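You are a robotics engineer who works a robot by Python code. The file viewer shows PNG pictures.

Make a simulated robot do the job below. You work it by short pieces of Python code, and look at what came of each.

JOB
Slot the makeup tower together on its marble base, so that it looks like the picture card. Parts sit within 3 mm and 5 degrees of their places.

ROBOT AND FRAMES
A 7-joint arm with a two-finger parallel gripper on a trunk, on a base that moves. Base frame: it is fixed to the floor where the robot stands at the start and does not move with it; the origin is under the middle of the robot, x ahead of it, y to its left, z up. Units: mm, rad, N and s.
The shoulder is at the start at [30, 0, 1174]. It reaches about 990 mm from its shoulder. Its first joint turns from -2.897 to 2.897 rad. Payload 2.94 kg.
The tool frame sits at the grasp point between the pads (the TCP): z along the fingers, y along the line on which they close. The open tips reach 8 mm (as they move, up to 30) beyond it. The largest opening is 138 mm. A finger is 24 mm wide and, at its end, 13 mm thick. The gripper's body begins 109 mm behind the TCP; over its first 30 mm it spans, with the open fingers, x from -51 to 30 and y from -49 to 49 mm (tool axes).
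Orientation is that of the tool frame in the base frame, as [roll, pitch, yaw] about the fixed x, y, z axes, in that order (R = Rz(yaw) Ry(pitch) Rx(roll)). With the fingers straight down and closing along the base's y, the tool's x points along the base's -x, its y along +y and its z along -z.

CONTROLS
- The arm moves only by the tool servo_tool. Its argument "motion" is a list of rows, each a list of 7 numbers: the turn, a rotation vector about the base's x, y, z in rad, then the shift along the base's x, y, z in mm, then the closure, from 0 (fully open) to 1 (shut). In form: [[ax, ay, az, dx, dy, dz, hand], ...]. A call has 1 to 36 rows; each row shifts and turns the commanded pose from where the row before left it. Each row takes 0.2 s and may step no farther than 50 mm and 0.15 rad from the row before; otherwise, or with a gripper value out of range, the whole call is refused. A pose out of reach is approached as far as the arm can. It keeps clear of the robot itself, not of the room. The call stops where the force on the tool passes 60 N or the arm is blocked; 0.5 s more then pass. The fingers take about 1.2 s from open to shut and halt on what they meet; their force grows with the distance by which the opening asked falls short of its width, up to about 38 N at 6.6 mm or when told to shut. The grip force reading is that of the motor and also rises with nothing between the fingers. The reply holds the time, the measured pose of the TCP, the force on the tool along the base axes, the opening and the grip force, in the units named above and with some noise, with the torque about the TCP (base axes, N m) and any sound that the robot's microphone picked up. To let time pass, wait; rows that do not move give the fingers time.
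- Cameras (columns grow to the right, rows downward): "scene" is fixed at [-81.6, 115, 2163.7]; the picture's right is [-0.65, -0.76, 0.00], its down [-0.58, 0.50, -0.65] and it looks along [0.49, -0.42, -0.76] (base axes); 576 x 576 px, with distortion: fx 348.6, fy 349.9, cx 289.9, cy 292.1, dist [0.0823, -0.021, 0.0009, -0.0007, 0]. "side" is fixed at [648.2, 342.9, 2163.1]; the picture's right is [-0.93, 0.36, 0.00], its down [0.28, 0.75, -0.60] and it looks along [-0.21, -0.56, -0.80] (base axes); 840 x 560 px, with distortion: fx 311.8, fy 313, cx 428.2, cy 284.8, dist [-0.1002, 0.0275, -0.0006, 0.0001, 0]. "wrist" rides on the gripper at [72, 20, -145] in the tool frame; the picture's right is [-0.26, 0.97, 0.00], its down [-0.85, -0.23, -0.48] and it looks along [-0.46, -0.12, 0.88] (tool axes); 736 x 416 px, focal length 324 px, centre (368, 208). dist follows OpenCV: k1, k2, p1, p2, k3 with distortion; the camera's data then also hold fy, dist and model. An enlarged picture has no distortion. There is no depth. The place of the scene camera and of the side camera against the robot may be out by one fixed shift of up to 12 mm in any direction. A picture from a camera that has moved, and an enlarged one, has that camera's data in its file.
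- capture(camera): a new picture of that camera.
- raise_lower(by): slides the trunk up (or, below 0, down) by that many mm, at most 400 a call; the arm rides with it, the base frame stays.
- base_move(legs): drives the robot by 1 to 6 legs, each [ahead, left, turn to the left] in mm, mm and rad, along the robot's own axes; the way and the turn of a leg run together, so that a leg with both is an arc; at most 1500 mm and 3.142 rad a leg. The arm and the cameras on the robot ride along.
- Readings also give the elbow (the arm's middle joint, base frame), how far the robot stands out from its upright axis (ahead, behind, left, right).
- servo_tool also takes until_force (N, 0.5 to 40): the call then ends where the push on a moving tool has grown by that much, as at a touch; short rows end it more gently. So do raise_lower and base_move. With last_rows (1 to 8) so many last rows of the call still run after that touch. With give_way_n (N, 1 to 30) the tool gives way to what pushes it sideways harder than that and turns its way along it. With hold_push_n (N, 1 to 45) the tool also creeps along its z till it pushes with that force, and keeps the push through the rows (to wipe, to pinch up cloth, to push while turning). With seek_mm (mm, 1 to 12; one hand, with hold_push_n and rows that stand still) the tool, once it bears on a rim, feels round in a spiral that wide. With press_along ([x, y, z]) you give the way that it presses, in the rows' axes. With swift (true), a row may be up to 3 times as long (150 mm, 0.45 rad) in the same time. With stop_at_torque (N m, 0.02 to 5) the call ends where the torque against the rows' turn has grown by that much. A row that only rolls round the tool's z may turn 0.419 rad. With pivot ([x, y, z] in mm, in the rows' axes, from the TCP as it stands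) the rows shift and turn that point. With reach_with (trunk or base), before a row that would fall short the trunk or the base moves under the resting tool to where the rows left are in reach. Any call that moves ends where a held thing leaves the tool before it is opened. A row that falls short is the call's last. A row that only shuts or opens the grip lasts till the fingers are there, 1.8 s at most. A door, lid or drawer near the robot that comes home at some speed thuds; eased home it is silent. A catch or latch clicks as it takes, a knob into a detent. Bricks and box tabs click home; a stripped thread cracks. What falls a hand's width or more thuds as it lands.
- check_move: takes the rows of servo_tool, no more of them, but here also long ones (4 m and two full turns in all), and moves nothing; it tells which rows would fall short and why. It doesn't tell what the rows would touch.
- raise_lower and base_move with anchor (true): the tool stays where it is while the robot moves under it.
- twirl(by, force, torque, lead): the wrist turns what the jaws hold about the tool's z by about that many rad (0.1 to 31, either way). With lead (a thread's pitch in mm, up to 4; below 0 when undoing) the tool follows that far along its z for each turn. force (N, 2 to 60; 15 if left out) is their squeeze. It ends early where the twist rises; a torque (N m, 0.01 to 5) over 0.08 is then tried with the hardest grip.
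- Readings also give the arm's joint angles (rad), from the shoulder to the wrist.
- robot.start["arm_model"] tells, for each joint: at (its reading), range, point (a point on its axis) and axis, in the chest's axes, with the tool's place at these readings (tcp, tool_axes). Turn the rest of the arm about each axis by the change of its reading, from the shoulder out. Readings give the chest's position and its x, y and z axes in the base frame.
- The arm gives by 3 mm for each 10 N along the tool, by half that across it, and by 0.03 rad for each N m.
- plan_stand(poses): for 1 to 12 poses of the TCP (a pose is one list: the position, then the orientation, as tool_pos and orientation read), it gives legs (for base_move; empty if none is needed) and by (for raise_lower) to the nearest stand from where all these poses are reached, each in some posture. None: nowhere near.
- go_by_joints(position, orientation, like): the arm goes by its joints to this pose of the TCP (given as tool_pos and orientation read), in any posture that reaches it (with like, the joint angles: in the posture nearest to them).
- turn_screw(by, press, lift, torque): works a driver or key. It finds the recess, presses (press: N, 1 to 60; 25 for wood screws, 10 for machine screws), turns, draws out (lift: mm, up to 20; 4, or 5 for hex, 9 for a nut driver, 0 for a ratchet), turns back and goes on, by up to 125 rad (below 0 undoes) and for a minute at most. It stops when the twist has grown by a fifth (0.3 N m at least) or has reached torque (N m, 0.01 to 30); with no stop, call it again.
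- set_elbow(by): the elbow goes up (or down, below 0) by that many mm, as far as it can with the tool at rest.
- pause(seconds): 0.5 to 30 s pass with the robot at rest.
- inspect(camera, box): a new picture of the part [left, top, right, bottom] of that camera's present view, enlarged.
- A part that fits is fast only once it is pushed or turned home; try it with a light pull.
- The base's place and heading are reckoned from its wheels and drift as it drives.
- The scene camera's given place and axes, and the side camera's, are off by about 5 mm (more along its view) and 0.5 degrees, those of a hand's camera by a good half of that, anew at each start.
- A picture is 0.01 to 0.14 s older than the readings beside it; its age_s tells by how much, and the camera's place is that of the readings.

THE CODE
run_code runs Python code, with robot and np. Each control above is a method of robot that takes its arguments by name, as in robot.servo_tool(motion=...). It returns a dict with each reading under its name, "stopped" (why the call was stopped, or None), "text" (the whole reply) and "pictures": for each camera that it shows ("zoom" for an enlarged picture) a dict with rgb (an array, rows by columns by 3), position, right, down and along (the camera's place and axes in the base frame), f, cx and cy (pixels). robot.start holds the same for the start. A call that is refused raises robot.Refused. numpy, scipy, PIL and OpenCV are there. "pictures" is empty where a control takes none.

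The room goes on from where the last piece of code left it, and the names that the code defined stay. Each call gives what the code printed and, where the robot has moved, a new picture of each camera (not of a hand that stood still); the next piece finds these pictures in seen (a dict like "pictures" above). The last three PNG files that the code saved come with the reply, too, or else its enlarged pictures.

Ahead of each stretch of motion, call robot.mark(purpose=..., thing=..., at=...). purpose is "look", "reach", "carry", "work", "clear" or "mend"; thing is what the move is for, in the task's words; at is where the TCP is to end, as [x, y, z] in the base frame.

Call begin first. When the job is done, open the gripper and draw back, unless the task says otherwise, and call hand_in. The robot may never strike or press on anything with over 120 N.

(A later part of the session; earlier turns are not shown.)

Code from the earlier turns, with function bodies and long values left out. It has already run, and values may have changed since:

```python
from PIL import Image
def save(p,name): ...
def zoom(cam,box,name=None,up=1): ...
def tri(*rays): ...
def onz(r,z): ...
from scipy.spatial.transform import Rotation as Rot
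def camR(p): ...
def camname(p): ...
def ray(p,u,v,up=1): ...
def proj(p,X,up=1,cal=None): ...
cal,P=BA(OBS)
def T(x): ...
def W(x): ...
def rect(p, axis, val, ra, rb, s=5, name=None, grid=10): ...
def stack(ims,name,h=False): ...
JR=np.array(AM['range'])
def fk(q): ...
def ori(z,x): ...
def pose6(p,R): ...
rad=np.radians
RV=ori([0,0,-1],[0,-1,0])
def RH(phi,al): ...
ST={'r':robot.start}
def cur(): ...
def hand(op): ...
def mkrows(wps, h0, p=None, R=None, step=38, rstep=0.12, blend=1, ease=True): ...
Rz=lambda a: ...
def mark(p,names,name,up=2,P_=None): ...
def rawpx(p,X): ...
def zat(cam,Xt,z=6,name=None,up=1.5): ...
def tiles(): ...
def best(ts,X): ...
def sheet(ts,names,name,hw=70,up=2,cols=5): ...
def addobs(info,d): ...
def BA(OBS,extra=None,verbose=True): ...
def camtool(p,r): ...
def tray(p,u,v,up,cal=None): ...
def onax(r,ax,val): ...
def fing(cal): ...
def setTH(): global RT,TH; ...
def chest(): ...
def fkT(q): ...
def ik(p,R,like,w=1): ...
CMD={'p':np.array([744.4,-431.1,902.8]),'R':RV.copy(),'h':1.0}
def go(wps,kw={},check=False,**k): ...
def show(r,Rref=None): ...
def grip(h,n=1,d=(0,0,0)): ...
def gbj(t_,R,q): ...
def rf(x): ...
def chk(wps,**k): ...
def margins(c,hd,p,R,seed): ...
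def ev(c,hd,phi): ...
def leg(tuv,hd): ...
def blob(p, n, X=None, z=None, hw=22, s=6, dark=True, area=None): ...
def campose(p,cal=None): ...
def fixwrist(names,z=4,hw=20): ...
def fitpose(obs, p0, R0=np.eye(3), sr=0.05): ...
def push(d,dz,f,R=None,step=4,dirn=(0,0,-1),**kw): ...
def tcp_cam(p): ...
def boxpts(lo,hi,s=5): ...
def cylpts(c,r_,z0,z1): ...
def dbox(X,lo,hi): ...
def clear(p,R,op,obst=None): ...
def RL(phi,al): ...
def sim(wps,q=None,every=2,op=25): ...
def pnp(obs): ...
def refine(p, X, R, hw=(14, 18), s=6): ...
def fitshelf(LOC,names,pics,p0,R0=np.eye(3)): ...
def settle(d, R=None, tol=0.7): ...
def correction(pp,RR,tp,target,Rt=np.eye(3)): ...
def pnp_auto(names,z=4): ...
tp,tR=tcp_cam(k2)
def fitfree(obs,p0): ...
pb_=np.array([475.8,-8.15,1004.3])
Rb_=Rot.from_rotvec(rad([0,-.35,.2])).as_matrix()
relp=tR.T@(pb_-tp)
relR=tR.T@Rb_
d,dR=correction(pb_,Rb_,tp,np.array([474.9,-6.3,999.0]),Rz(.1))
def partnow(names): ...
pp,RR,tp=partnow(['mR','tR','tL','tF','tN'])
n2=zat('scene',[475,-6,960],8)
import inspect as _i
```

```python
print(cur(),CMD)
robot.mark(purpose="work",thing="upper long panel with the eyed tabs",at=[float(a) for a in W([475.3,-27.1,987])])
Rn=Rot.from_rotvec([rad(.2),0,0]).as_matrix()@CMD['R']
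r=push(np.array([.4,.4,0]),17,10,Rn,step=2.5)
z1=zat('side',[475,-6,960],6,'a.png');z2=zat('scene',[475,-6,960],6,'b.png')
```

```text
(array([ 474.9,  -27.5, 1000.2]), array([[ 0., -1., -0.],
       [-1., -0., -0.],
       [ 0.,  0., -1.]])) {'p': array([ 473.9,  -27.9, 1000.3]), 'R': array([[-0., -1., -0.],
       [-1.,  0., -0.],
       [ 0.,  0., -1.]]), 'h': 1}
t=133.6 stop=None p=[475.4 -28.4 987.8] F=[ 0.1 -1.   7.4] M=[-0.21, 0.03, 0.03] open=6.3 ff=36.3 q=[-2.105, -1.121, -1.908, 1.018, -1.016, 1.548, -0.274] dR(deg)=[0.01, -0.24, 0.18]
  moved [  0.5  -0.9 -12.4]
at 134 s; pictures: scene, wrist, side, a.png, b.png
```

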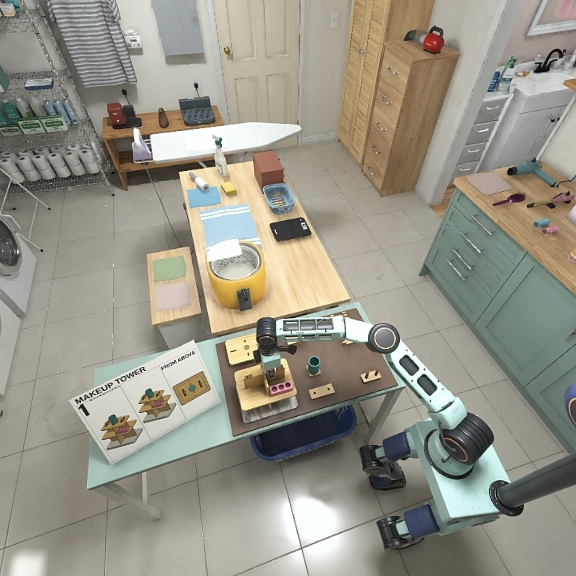

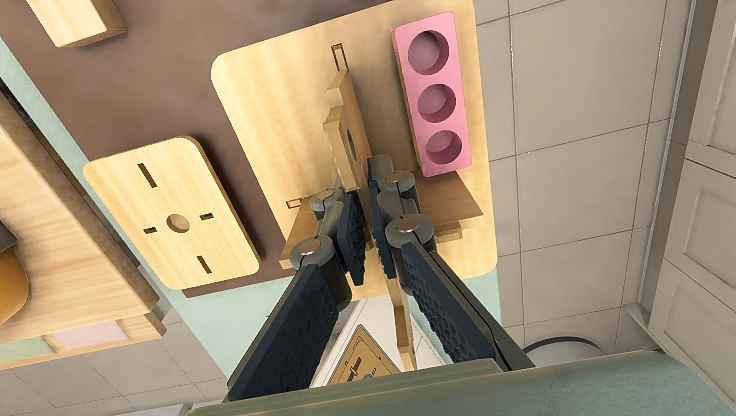

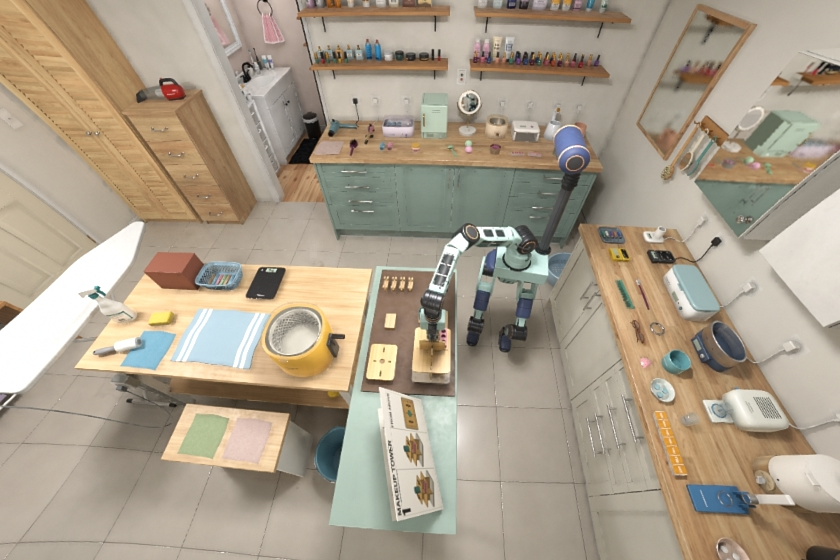

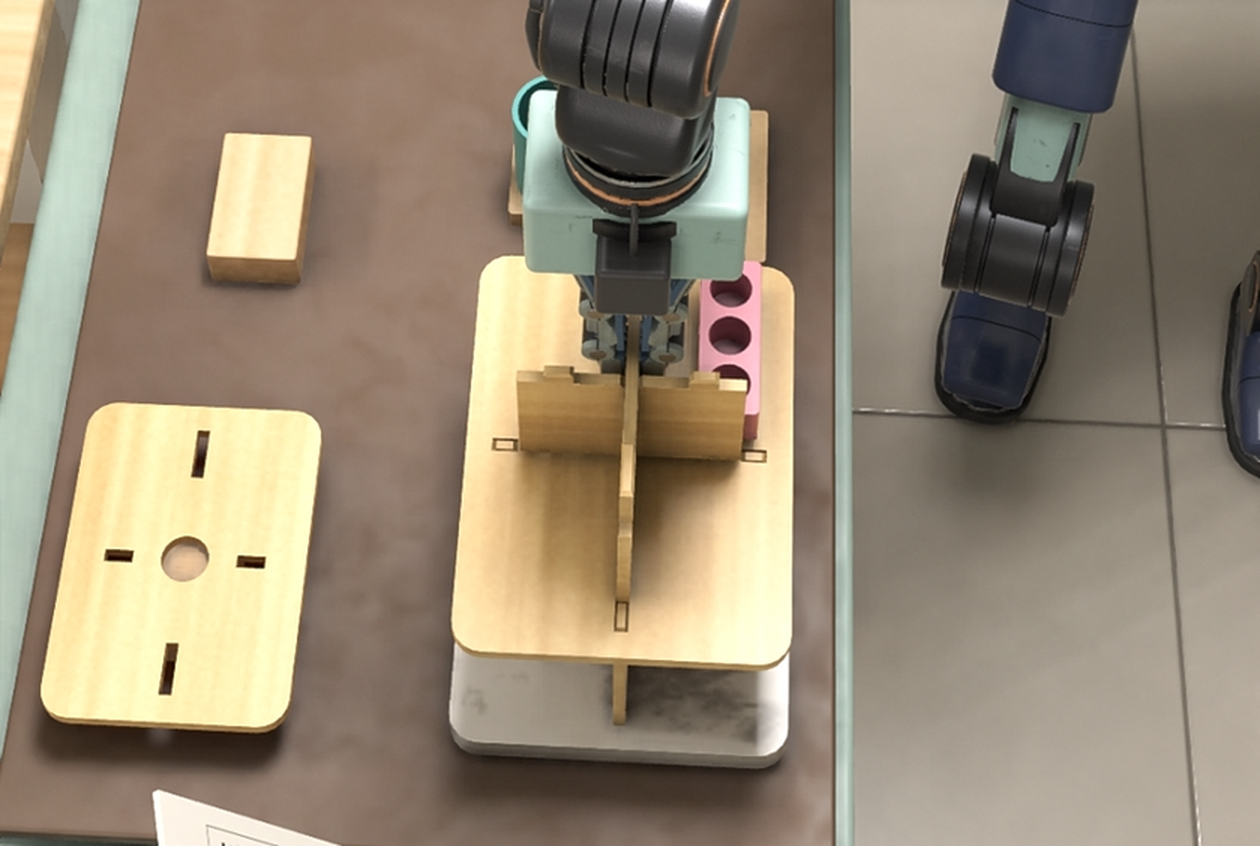

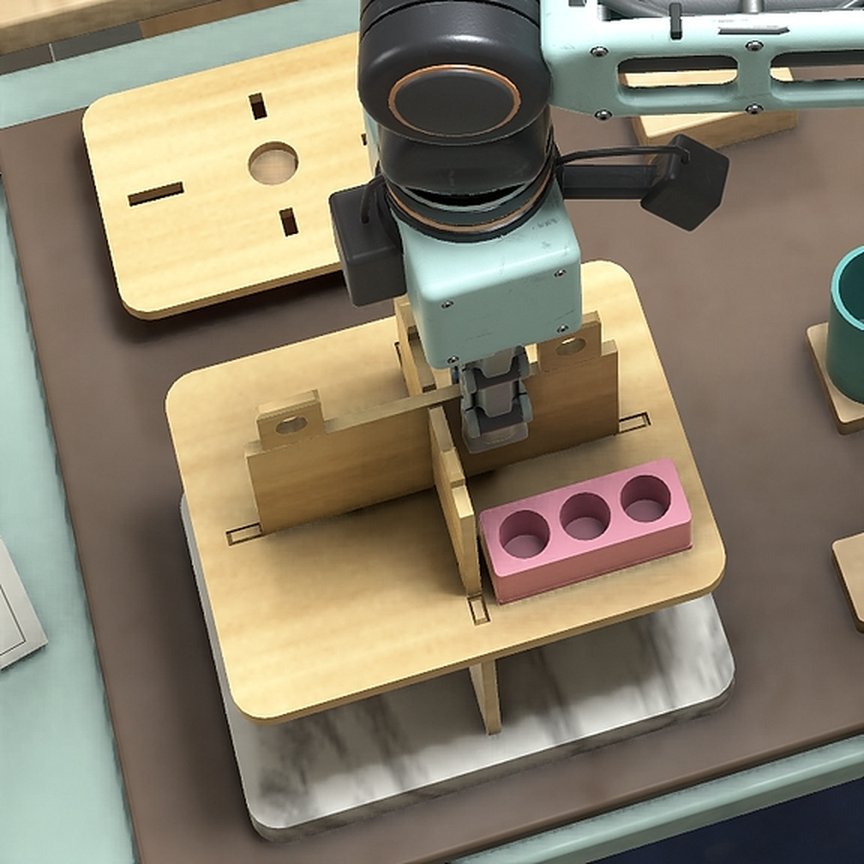

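```python
I=rect(z2,'u',471.9,(90,-100),(1035,905),6,'a.png')
print(ST['r']['text'][:1500])
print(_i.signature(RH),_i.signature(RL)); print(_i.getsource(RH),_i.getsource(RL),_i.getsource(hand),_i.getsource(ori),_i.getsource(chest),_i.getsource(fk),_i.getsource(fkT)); print(JR)
```

```text
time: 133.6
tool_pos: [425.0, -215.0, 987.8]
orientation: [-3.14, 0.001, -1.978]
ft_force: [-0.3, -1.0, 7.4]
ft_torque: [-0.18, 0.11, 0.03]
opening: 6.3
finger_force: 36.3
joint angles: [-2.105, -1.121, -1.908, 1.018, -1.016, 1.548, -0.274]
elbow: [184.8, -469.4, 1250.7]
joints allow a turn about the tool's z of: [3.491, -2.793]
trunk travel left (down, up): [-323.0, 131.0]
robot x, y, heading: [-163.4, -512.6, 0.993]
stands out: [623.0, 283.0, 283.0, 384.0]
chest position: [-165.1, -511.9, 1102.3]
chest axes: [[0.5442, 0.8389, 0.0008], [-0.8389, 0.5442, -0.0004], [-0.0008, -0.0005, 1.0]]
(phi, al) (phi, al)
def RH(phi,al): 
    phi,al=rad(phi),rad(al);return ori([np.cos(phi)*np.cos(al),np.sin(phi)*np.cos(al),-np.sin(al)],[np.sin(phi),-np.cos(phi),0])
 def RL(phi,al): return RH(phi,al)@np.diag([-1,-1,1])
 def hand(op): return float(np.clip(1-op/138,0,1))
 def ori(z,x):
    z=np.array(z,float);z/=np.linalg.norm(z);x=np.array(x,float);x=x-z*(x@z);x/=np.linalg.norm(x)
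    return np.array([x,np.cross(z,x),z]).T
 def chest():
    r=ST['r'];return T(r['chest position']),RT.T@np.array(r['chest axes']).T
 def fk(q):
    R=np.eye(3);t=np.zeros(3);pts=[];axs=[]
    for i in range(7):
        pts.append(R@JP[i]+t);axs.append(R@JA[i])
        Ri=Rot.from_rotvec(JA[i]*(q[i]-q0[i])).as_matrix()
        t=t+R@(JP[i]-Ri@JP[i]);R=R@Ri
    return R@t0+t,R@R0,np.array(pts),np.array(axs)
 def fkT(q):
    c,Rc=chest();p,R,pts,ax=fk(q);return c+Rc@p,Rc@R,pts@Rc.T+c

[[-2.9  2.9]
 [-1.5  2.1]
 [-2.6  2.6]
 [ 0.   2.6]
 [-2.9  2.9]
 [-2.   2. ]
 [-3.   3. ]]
at 134 s; pictures: a.png
```

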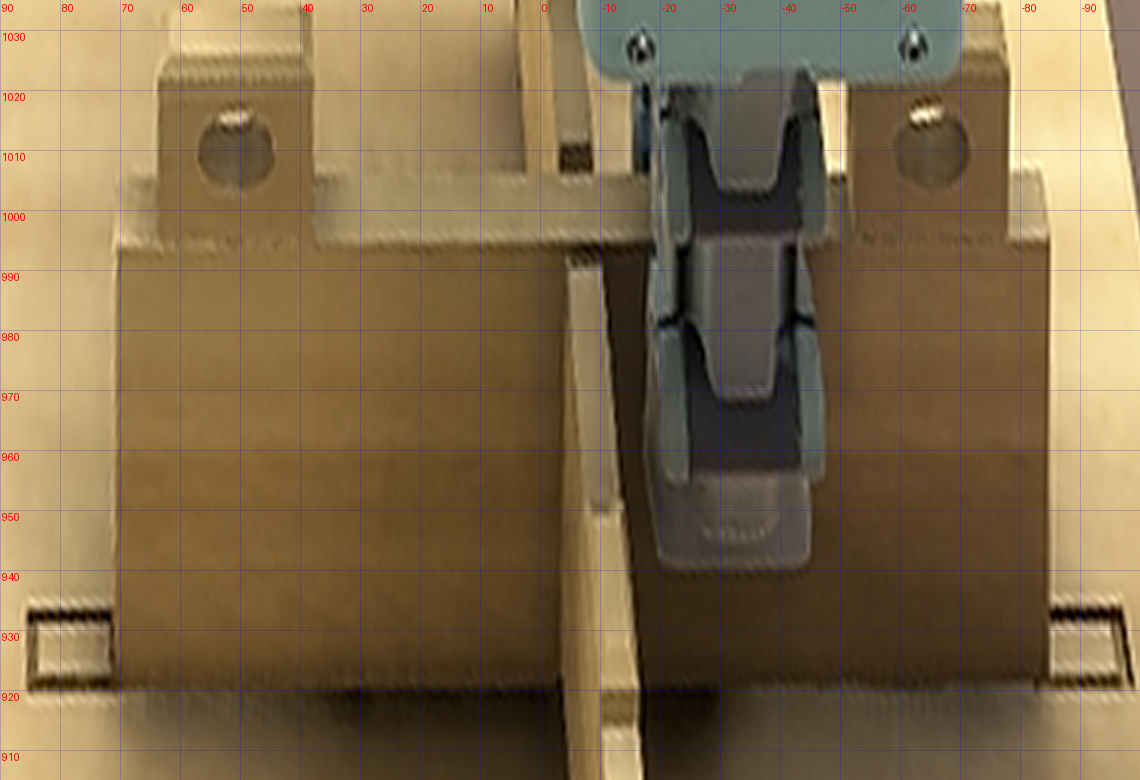

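```python
print(JR.round(3).tolist())
def RX(d): return Rot.from_rotvec([rad(d),0,0]).as_matrix()
def RY(d): return Rot.from_rotvec([0,rad(d),0]).as_matrix()
qn=np.array(ST['r']['joint angles'])
print(RV, RX(20)@RV)
def best(c,hd,p,R):
    out=[]
    for sd in [qn,[-2.3,-.8,-1.6,1.8,-1.,1.5,0.5],[-2.3,-.8,-1.6,1.8,-1.,1.5,-1.5]]:
        q,e,m,_=margins(np.array(c,float),hd,np.array(p,float),R,np.array(sd,float));out.append((m if e<1 else -e/100,q))
    return max(out,key=lambda a:a[0])
import time;t_=time.time()
for cz in [1103,1160]:
  for cv in [-400,-330,-260,-190,-120]:
    s=f"z{cz} v{cv}: "
    for tl in [0,15,25]:
        R=RX(tl)@RV
        s+=f" sh{tl}:{best([60,cv,cz],85,[699.6,23.6,838],R)[0]:.2f}/{best([60,cv,cz],85,[475,-6,1045],R)[0]:.2f}"
    print(s,round(time.time()-t_))
```

```text
[[-2.862, 2.862], [-1.466, 2.059], [-2.566, 2.566], [0.035, 2.566], [-2.862, 2.862], [-2.007, 2.007], [-3.002, 3.002]]
[[ 0. -1.  0.]
 [-1. -0.  0.]
 [ 0. -0. -1.]] [[ 0.  -1.   0. ]
 [-0.9  0.   0.3]
 [-0.3  0.  -0.9]]
z1103 v-400:  sh0:-0.26/0.58 sh15:-0.01/0.70 sh25:0.08/0.70 1
z1103 v-330:  sh0:-0.01/0.65 sh15:0.14/0.77 sh25:0.16/0.74 2
z1103 v-260:  sh0:0.15/0.71 sh15:0.20/0.73 sh25:0.20/0.66 2
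z1103 v-190:  sh0:0.21/0.74 sh15:0.23/0.66 sh25:0.22/0.62 3
z1103 v-120:  sh0:0.24/0.68 sh15:0.24/0.64 sh25:0.23/0.61 4
z1160 v-400:  sh0:-0.31/0.58 sh15:-0.07/0.63 sh25:0.00/0.65 4
z1160 v-330:  sh0:-0.06/0.65 sh15:0.06/0.70 sh25:0.08/0.66 5
z1160 v-260:  sh0:0.07/0.70 sh15:0.12/0.65 sh25:0.12/0.58 6
z1160 v-190:  sh0:0.13/0.66 sh15:0.15/0.58 sh25:0.14/0.54 7
z1160 v-120:  sh0:0.17/0.59 sh15:0.17/0.56 sh25:0.15/0.54 7
at 134 s; pictures: none, as the robot has not moved
```

```python
def pinR(a,phi=-90,s=1):
    # pick: pointing along phi and down by a; s=1 camera on the upper side at the pick
    a=rad(a);h=np.array([np.cos(rad(phi)),np.sin(rad(phi)),0]);Z=np.array([0,0,1.])
    Rp=ori(h*np.cos(a)-Z*np.sin(a),s*(h*np.sin(a)+Z*np.cos(a)))
    Ri=ori([np.sin(a),0,-np.cos(a)],s*np.array([-np.cos(a),0,-np.sin(a)]))
    return Rp,Ri
def best(c,hd,p,R):
    out=[]
    for sd in [qn,[-2.3,-.8,-1.6,1.8,-1.,1.5,1.5],[-2.3,-.8,-1.6,1.8,-1.,1.5,-1.5]]:
        q,e,m,_=margins(np.array(c,float),hd,np.array(p,float),R,np.array(sd,float));out.append((m if e<1 else -e/100,q))
    m,q=max(out,key=lambda a:a[0]);j=np.argmin((JR[:,1]-JR[:,0])/2-np.abs(q-JR.mean(1)))
    return m,q,f"{m:.2f}(J{j+1})"
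t_=time.time()
for cz in [1043,1103]:
  for cv in [-330,-270,-210]:
    c=[55,cv,cz];hd=82
    print(c,'shelf',best(c,hd,[699.6,23.6,838],RV)[2],best(c,hd,[699.6,23.6,838],RX(15)@RV)[2],'cup',best(c,hd,[524.5,-226,880],RV)[2],best(c,hd,[475,-6,1100],RV)[2])
    for a in [30,45]:
      for s in [1,-1]:
        Rp,Ri=pinR(a,-90,s)
        print('    ',a,s,'pick',best(c,hd,[424.6,-410,865],Rp)[2],best(c,hd,[424.6,-454,865],Rp)[2],'ins',best(c,hd,[400,51,1030],Ri)[2],best(c,hd,[400,-65,1030],Ri)[2])
print(time.time()-t_)
```

```text
[55, -330, 1043] shelf -0.06(J2) 0.19(J2) cup 0.64(J2) 0.42(J6)
     30 1 pick 0.29(J6) 0.31(J3) ins 0.65(J4) 0.37(J4)
     30 -1 pick 0.05(J7) 0.08(J7) ins 0.65(J4) 0.37(J4)
     45 1 pick 0.34(J4) 0.31(J4) ins 0.50(J4) 0.20(J4)
     45 -1 pick 0.21(J7) 0.26(J7) ins 0.50(J4) 0.20(J4)
[55, -270, 1043] shelf 0.19(J2) 0.25(J2) cup 0.65(J2) 0.48(J6)
     30 1 pick 0.32(J3) 0.32(J4) ins 0.49(J4) 0.26(J4)
     30 -1 pick 0.10(J7) 0.16(J7) ins 0.49(J4) 0.26(J4)
     45 1 pick 0.31(J4) 0.31(J4) ins 0.33(J4) 0.07(J4)
     45 -1 pick 0.28(J7) 0.31(J4) ins 0.33(J4) 0.07(J4)
[55, -210, 1043] shelf 0.25(J2) 0.28(J2) cup 0.65(J2) 0.52(J6)
     30 1 pick 0.32(J4) 0.32(J4) ins 0.36(J4) 0.17(J4)
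     30 -1 pick 0.18(J7) 0.26(J7) ins 0.36(J4) 0.17(J4)
     45 1 pick 0.31(J4) 0.34(J4) ins 0.19(J4) -0.06(J4)
     45 -1 pick 0.31(J4) 0.34(J4) ins 0.19(J4) -0.06(J4)
[55, -330, 1103] shelf -0.04(J2) 0.13(J2) cup 0.55(J2) 0.55(J6)
     30 1 pick 0.24(J3) 0.25(J3) ins 0.55(J4) 0.26(J4)
     30 -1 pick -0.07(J7) -0.03(J3) ins 0.55(J4) 0.26(J4)
     45 1 pick 0.35(J4) 0.32(J4) ins 0.42(J4) 0.11(J4)
     45 -1 pick 0.07(J7) 0.12(J7) ins 0.42(J4) 0.11(J4)
[55, -270, 1103] shelf 0.12(J2) 0.18(J2) cup 0.56(J2) 0.60(J6)
     30 1 pick 0.25(J3) 0.26(J3) ins 0.39(J4) 0.15(J4)
     30 -1 pick 0.00(J7) 0.07(J7) ins 0.39(J4) 0.15(J4)
     45 1 pick 0.32(J4) 0.32(J4) ins 0.25(J4) -0.06(J4)
     45 -1 pick 0.15(J7) 0.24(J7) ins 0.25(J4) -0.06(J4)
[55, -210, 1103] shelf 0.19(J2) 0.21(J2) cup 0.55(J2) 0.65(J6)
     30 1 pick 0.26(J3) 0.27(J3) ins 0.25(J4) 0.06(J4)
     30 -1 pick 0.10(J7) 0.18(J7) ins 0.25(J4) 0.06(J4)
     45 1 pick 0.32(J4) 0.35(J4) ins 0.10(J4) -0.33(J4)
     45 -1 pick 0.27(J7) 0.35(J4) ins 0.10(J4) -0.33(J4)
14.421427726745605
at 134 s; pictures: none, as the robot has not moved
```

```python
z1=zat('side',[790,20,880],5,'a.png');z2=zat('scene',[790,20,880],4,'b.png')
z3=zoom('side',[420,220,620,440],'c.png',1.2)
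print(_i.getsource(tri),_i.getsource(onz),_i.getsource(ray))
```

```text
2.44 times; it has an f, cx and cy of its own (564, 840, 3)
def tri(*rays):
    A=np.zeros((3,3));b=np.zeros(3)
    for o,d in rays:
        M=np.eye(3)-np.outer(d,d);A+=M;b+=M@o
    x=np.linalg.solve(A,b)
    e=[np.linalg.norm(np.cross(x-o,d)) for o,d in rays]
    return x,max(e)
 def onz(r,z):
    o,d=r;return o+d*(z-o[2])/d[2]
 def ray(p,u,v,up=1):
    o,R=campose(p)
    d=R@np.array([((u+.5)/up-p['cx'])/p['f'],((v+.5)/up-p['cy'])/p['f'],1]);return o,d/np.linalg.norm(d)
at 134 s; pictures: a.png, b.png, c.png
```

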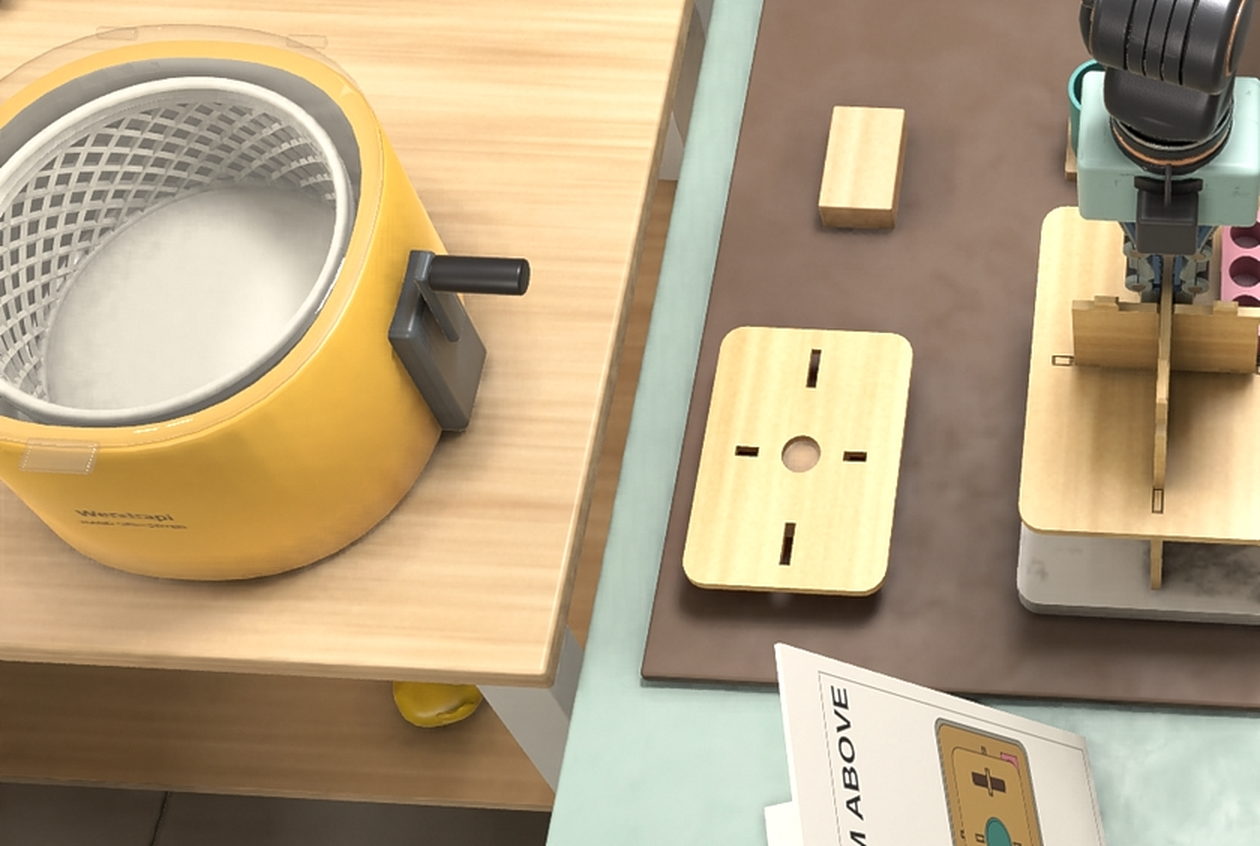

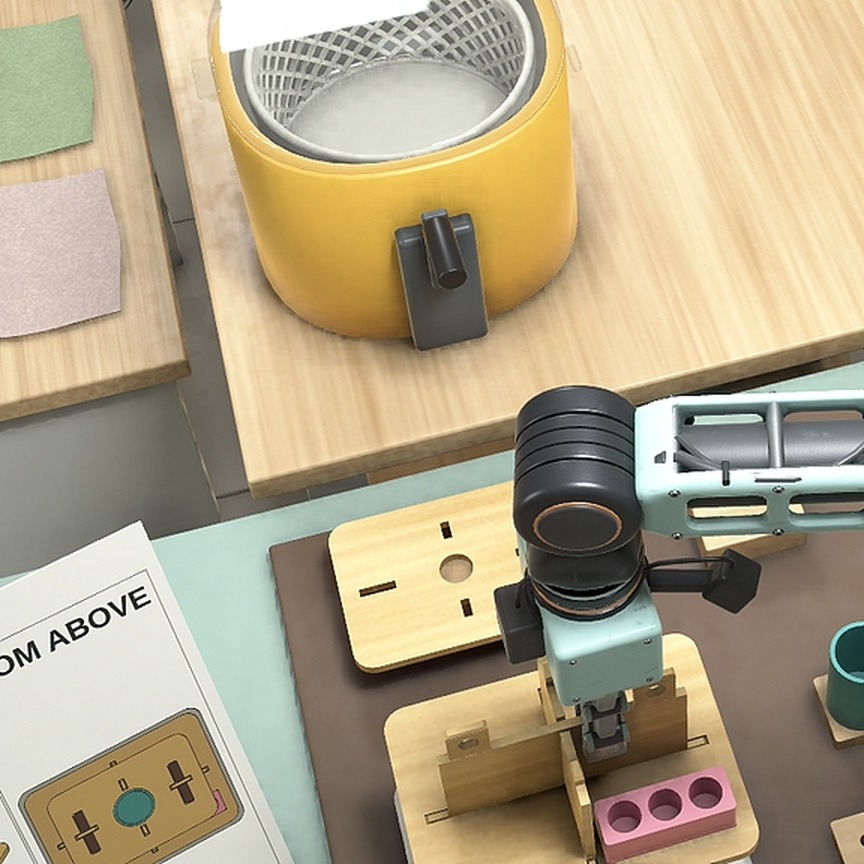

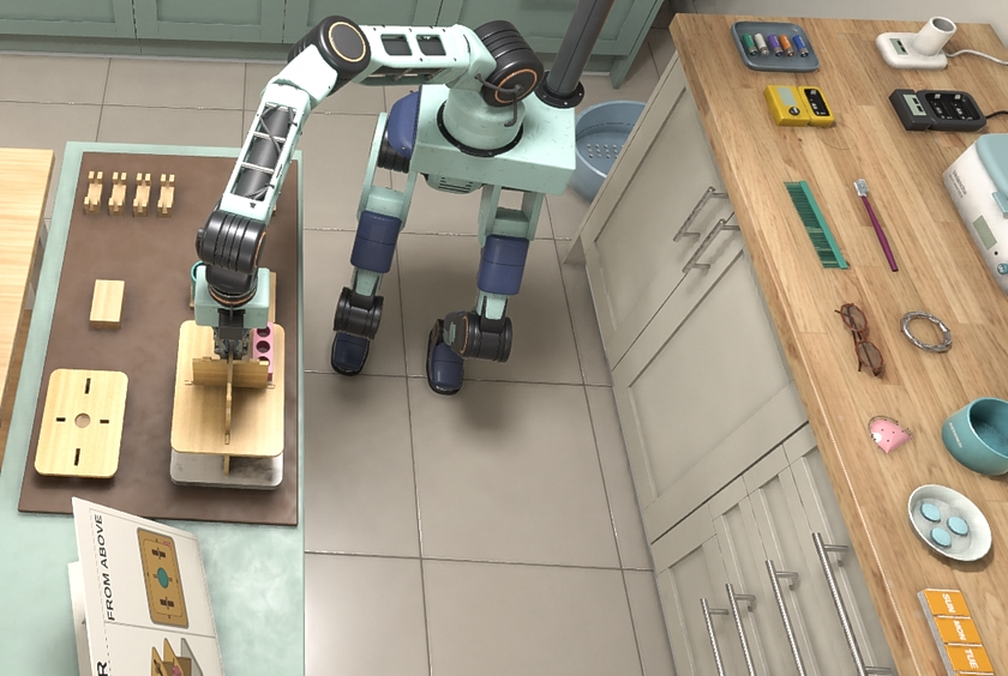

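```python
for n,a,b in [('handle',(527,277),(451,277)),('card',(777,644),(140,522))]:
    x,e=tri(ray(z1,*a,1.5),ray(z2,*b,1.5));print(n,T(x),e)
p=CMD['p'].copy()
top=np.array([505,-25,1075.])
robot.mark(purpose="clear",thing="upper long panel with the eyed tabs",at=[float(a) for a in W(top)])
grip(H24,0,np.array([0,0,3.]))
r=go([(p+[0.5,0,45],RV,H24,22),(p+[6,0,76],RX(2)@RV,hand(45),28),(top,RX(6)@RV,hand(75),30)],check=True)
z1=zat('side',[475,-6,960],6,'a.png');z2=zat('scene',[475,-6,960],6,'b.png')
```

```text
handle [851.5 -19.9 973.2] 1.0656509347195189
card [ 658.8  212.9 1047.2] 0.1251582462969271
Traceback (most recent call last):
  File "code81", line 6, in <module>
    grip(H24,0,np.array([0,0,3.]))
         ^^^
NameError: name 'H24' is not defined
at 134 s; pictures: none, as the robot has not moved
```

```python
H24=hand(24)
grip(H24,0,np.array([0,0,2.]))
print(ST['r']['opening'])
assert ST['r']['opening']>15
r=go([(p+[0.5,0,45],RV,H24,22),(p+[6,0,78],RX(2)@RV,hand(45),28),(top,RX(6)@RV,hand(75),30)],check=True)
z1=zat('side',[475,-6,960],6,'a.png');z2=zat('scene',[475,-6,960],6,'b.png')
```

```text
t=134.4 stop=None p=[473.9 -26.1 985. ] F=[ 0.  -0.1  0.1] M=[-0.01, -0.03, 0.03] open=23.7 ff=0.0 q=[-2.105, -1.122, -1.909, 1.021, -1.018, 1.543, -0.271] dR(deg)=[0.01, -0.24, 0.18]
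23.7
t=136.1 stop=None p=[ 504.7  -25.7 1073.8] F=[ 1.1 -0.3  0.1] M=[0.01, 0.01, -0.02] open=74.8 ff=0.0 q=[-2.112, -1.061, -1.843, 0.813, -0.979, 1.639, -0.407] dR(deg)=[-0.04, -0.09, 0.19]
   meas-cmd [-0.3 -0.7 -1.2]
at 136 s; pictures: scene, wrist, side, a.png, b.png
```

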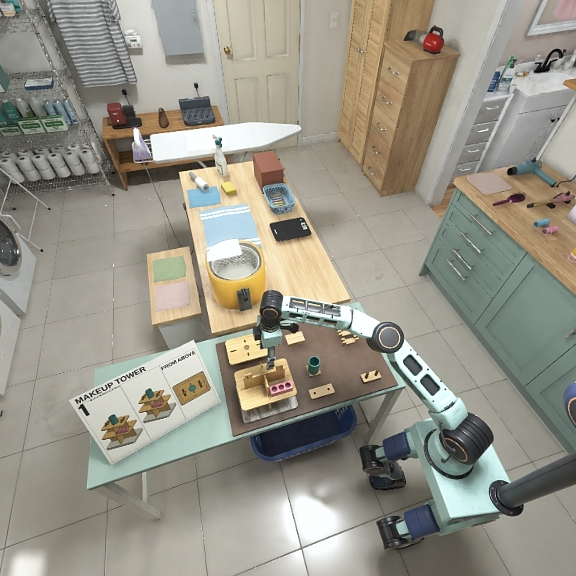

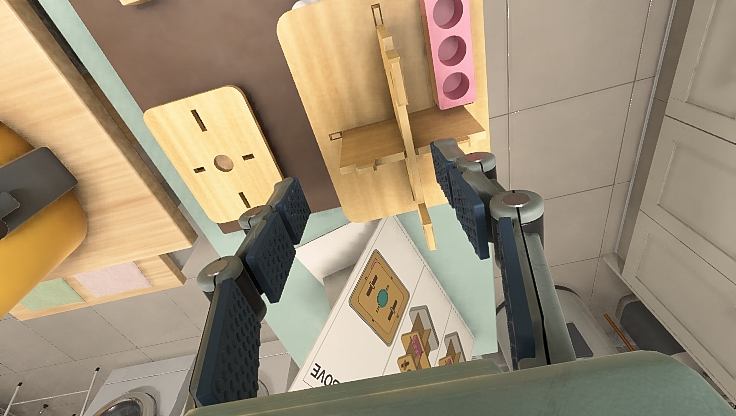

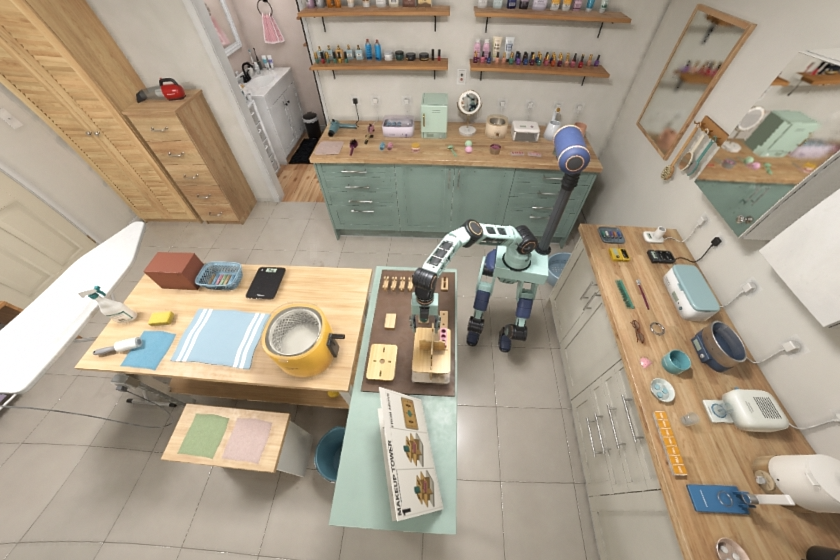

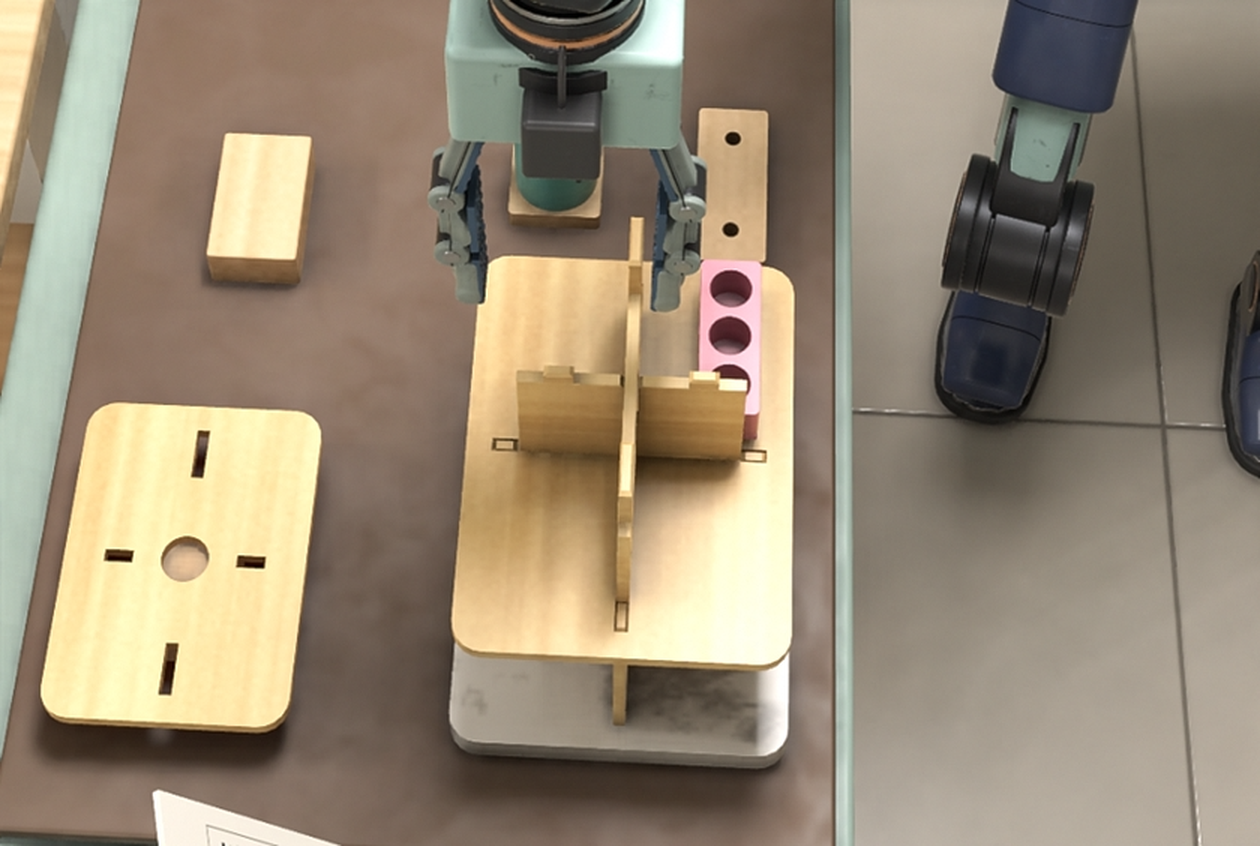

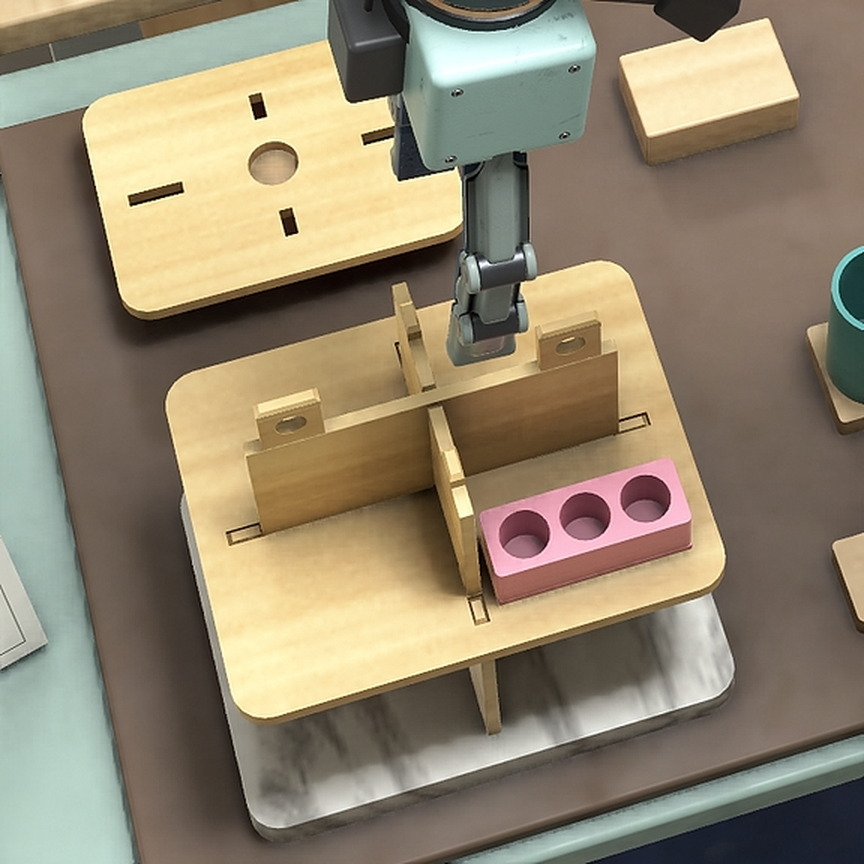

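```python
ZB1,ZB2=z1,z2
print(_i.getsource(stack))
a=rect(z1,'z',1024.5,(80,-95),(495,455),7);b=rect(z2,'z',1024.5,(80,-95),(495,455),7);c=rect(z2,'u',471.9,(80,-95),(1035,985),7)
I=Image.new('RGB',(a.width,a.height+b.height+c.height));I.paste(a,(0,0));I.paste(b,(0,a.height));I.paste(c,(0,a.height+b.height));I.save('a.png')
a=rect(z1,'z',1003,(15,-30),(530,420),7);b=rect(z2,'z',1003,(15,-30),(530,420),7)
I=Image.new('RGB',(a.width*2,a.height));I.paste(a,(0,0));I.paste(b,(a.width,0));I.save('b.png')
print({k:T(P[k]) for k in P if k[0]=='t'})
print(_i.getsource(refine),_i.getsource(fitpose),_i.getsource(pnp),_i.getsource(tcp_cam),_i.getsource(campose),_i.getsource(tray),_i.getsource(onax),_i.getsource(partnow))
```

```text
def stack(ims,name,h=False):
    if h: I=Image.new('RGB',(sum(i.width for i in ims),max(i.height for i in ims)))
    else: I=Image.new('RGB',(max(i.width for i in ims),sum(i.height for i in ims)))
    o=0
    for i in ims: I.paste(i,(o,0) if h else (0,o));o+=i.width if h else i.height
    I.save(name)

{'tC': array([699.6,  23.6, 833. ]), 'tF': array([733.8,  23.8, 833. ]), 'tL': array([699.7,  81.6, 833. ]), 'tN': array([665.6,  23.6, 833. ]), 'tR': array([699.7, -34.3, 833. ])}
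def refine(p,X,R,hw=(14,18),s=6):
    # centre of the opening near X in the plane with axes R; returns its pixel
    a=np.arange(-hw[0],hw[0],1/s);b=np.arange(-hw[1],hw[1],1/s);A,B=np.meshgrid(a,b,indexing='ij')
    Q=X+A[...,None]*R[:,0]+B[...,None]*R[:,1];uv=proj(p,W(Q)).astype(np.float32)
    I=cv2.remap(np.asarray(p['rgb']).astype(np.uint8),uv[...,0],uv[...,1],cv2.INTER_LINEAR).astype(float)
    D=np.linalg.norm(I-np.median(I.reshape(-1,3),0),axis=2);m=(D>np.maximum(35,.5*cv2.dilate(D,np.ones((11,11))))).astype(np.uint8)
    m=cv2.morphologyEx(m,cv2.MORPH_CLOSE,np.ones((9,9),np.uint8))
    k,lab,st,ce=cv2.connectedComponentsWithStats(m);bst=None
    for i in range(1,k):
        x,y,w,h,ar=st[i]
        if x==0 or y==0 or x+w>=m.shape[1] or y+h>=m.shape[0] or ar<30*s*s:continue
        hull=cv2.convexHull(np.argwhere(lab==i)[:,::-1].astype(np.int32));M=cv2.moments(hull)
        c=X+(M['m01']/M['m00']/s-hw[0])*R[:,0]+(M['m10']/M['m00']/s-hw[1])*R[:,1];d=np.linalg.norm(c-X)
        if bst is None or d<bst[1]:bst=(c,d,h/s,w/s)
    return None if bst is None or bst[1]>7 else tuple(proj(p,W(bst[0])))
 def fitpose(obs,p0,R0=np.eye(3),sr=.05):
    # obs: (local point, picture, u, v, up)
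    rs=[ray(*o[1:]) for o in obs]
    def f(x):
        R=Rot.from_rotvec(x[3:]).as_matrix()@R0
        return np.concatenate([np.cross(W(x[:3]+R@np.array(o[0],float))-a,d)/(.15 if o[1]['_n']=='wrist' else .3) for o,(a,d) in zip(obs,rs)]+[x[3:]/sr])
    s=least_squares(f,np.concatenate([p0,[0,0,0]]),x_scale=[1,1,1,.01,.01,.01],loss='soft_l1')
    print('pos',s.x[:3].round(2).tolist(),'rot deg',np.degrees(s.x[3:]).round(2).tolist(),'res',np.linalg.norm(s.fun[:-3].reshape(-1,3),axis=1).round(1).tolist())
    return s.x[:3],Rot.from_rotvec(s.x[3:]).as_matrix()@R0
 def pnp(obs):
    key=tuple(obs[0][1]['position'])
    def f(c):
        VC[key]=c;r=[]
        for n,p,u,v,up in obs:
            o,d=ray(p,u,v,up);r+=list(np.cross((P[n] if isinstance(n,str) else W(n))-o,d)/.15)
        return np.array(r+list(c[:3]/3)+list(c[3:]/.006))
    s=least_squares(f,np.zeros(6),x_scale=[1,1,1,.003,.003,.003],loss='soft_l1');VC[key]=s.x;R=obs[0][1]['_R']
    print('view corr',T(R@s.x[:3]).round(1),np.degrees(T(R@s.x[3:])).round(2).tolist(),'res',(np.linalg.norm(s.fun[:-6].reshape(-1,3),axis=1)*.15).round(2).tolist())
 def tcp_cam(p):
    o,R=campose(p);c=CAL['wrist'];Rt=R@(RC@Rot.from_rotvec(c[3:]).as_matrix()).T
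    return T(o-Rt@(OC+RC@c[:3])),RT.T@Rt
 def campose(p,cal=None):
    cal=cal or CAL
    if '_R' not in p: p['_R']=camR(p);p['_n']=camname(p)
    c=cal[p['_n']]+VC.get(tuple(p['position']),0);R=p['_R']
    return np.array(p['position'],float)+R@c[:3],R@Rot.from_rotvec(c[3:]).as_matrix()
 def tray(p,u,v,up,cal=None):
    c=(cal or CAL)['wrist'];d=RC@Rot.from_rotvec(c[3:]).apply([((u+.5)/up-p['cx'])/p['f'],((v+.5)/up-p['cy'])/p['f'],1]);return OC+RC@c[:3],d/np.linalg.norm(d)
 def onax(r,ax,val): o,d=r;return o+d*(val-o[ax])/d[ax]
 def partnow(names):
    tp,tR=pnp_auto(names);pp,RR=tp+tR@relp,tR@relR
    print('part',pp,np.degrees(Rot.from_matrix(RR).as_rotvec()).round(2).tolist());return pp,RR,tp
at 136 s; pictures: a.png, b.png
```

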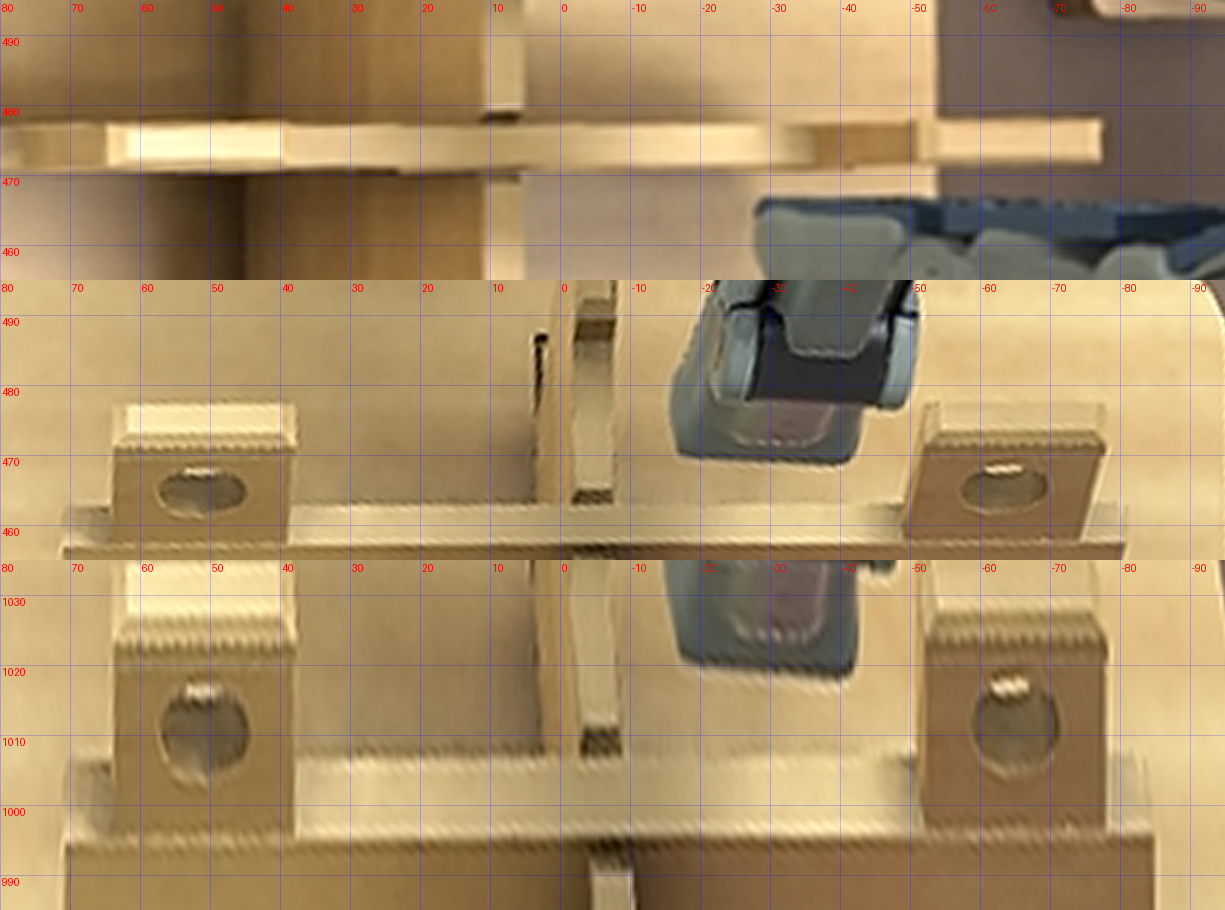

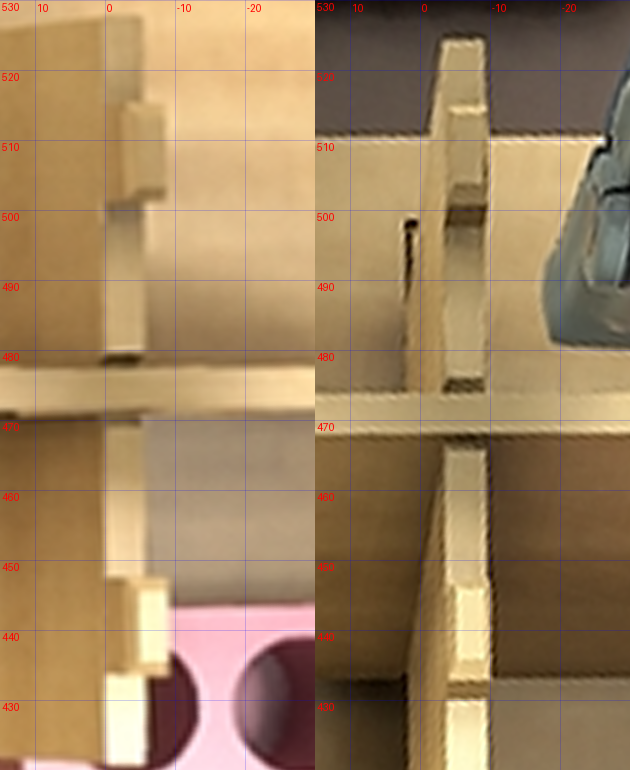

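```python
robot.mark(purpose="reach",thing="top shelf",at=[float(a) for a in W([699.6,23.6,838])])
L=leg([55,-268],82);print(L)
r=robot.base_move(legs=[L],anchor=True);show(r);CMD['p'],CMD['R']=cur();print(chest(),T(r['elbow']))
```

```text
[264.2941184547869, 39.94570657166042, 0.029543868037375076]
t=141.9 stop=None p=[ 507.1  -26.7 1074.4] F=[-0.1  0.6  0. ] M=[0.01, 0.0, -0.02] open=74.8 ff=0.1 q=[-1.171, -0.867, -1.581, 1.614, -0.815, 1.44, -0.52]
(array([  53.7, -267.2, 1103.1]), array([[ 0.1, -1. , -0. ],
       [ 1. ,  0.1, -0. ],
       [ 0. , -0. ,  1. ]])) [ 312.6 -346.2 1335.5]
at 142 s; pictures: scene, wrist, side
```

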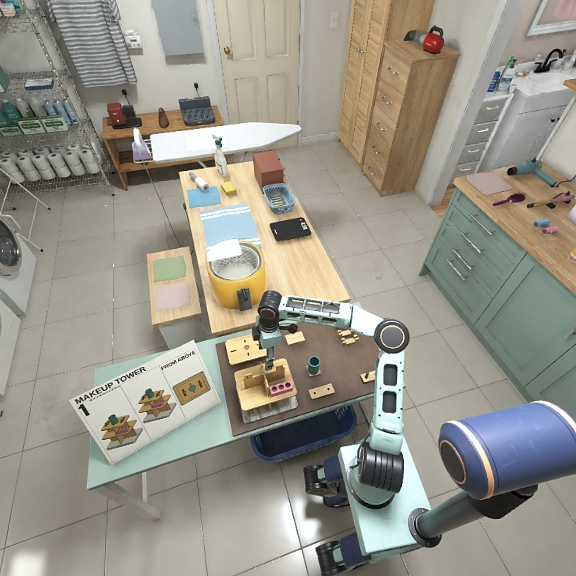

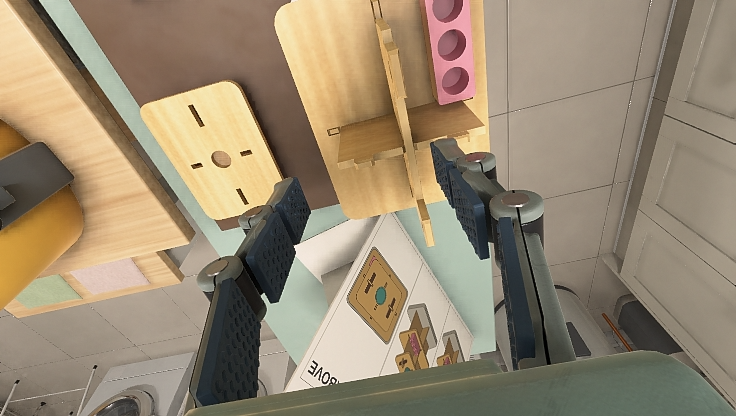

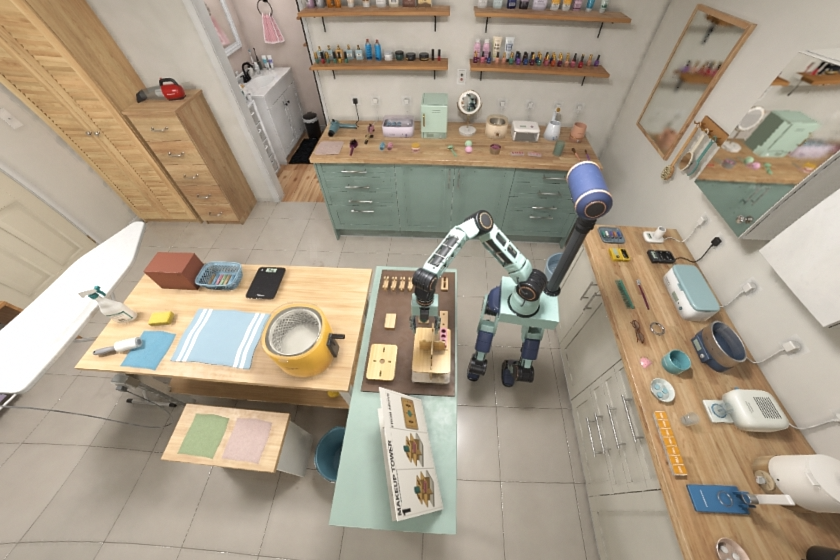

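```python
tp,tR=pnp_auto(['tL','tR','tF','tN'])
p,R=cur();print('cam-read',tp-p,np.degrees(Rot.from_matrix(tR@R.T).as_rotvec()).round(2).tolist())
RS=RX(12)@RV
Tc=np.array([699.65,23.65,833])
wps=[(np.array([630,5,1055.]),RX(10)@RV,0.1),(np.array([690,21,1000.]),RS,0),(np.array([699.6,23.6,935.]),RS,0)]
chk(wps)
q=np.array(ST['r']['joint angles'])
for w in wps+[(np.array([699.6,23.6,887.]),RS,0)]:
    q,e=ik(w[0],w[1],q,3);print(q.round(2).tolist(),e,fkT(q)[2][[3,5]])
```

```text
tL not found
tF not found
view corr [-2.5  2.7  0.4] [0.15, 0.18, 0.41] res [0.03, 0.03]
cam-read [-2.5  4.4  1.5] [0.03, 0.16, 0.38]
9 every row is in reach
[-1.47, -1.07, -1.74, 1.09, -0.93, 1.54, -0.73] 0.06958457544157882 [[ 374.6 -278.8 1272.4]
 [ 629.9  -42.3 1322.8]]
[-1.64, -1.22, -1.81, 0.77, -1.0, 1.53, -0.89] 0.05767411535465621 [[ 399.9 -229.1 1219.9]
 [ 689.9  -35.6 1266. ]]
[-1.63, -1.3, -1.84, 0.8, -1.03, 1.44, -0.89] 0.006678128407980974 [[ 409.  -230.6 1189. ]
 [ 699.6  -32.9 1201. ]]
[-1.62, -1.36, -1.87, 0.85, -1.06, 1.36, -0.88] 0.009565052778929013 [[ 413.5 -236.9 1168. ]
 [ 699.6  -32.9 1153. ]]
at 142 s; pictures: scene, wrist, side, 513_zoom.png, 515_zoom.png, 517_zoom.png
```

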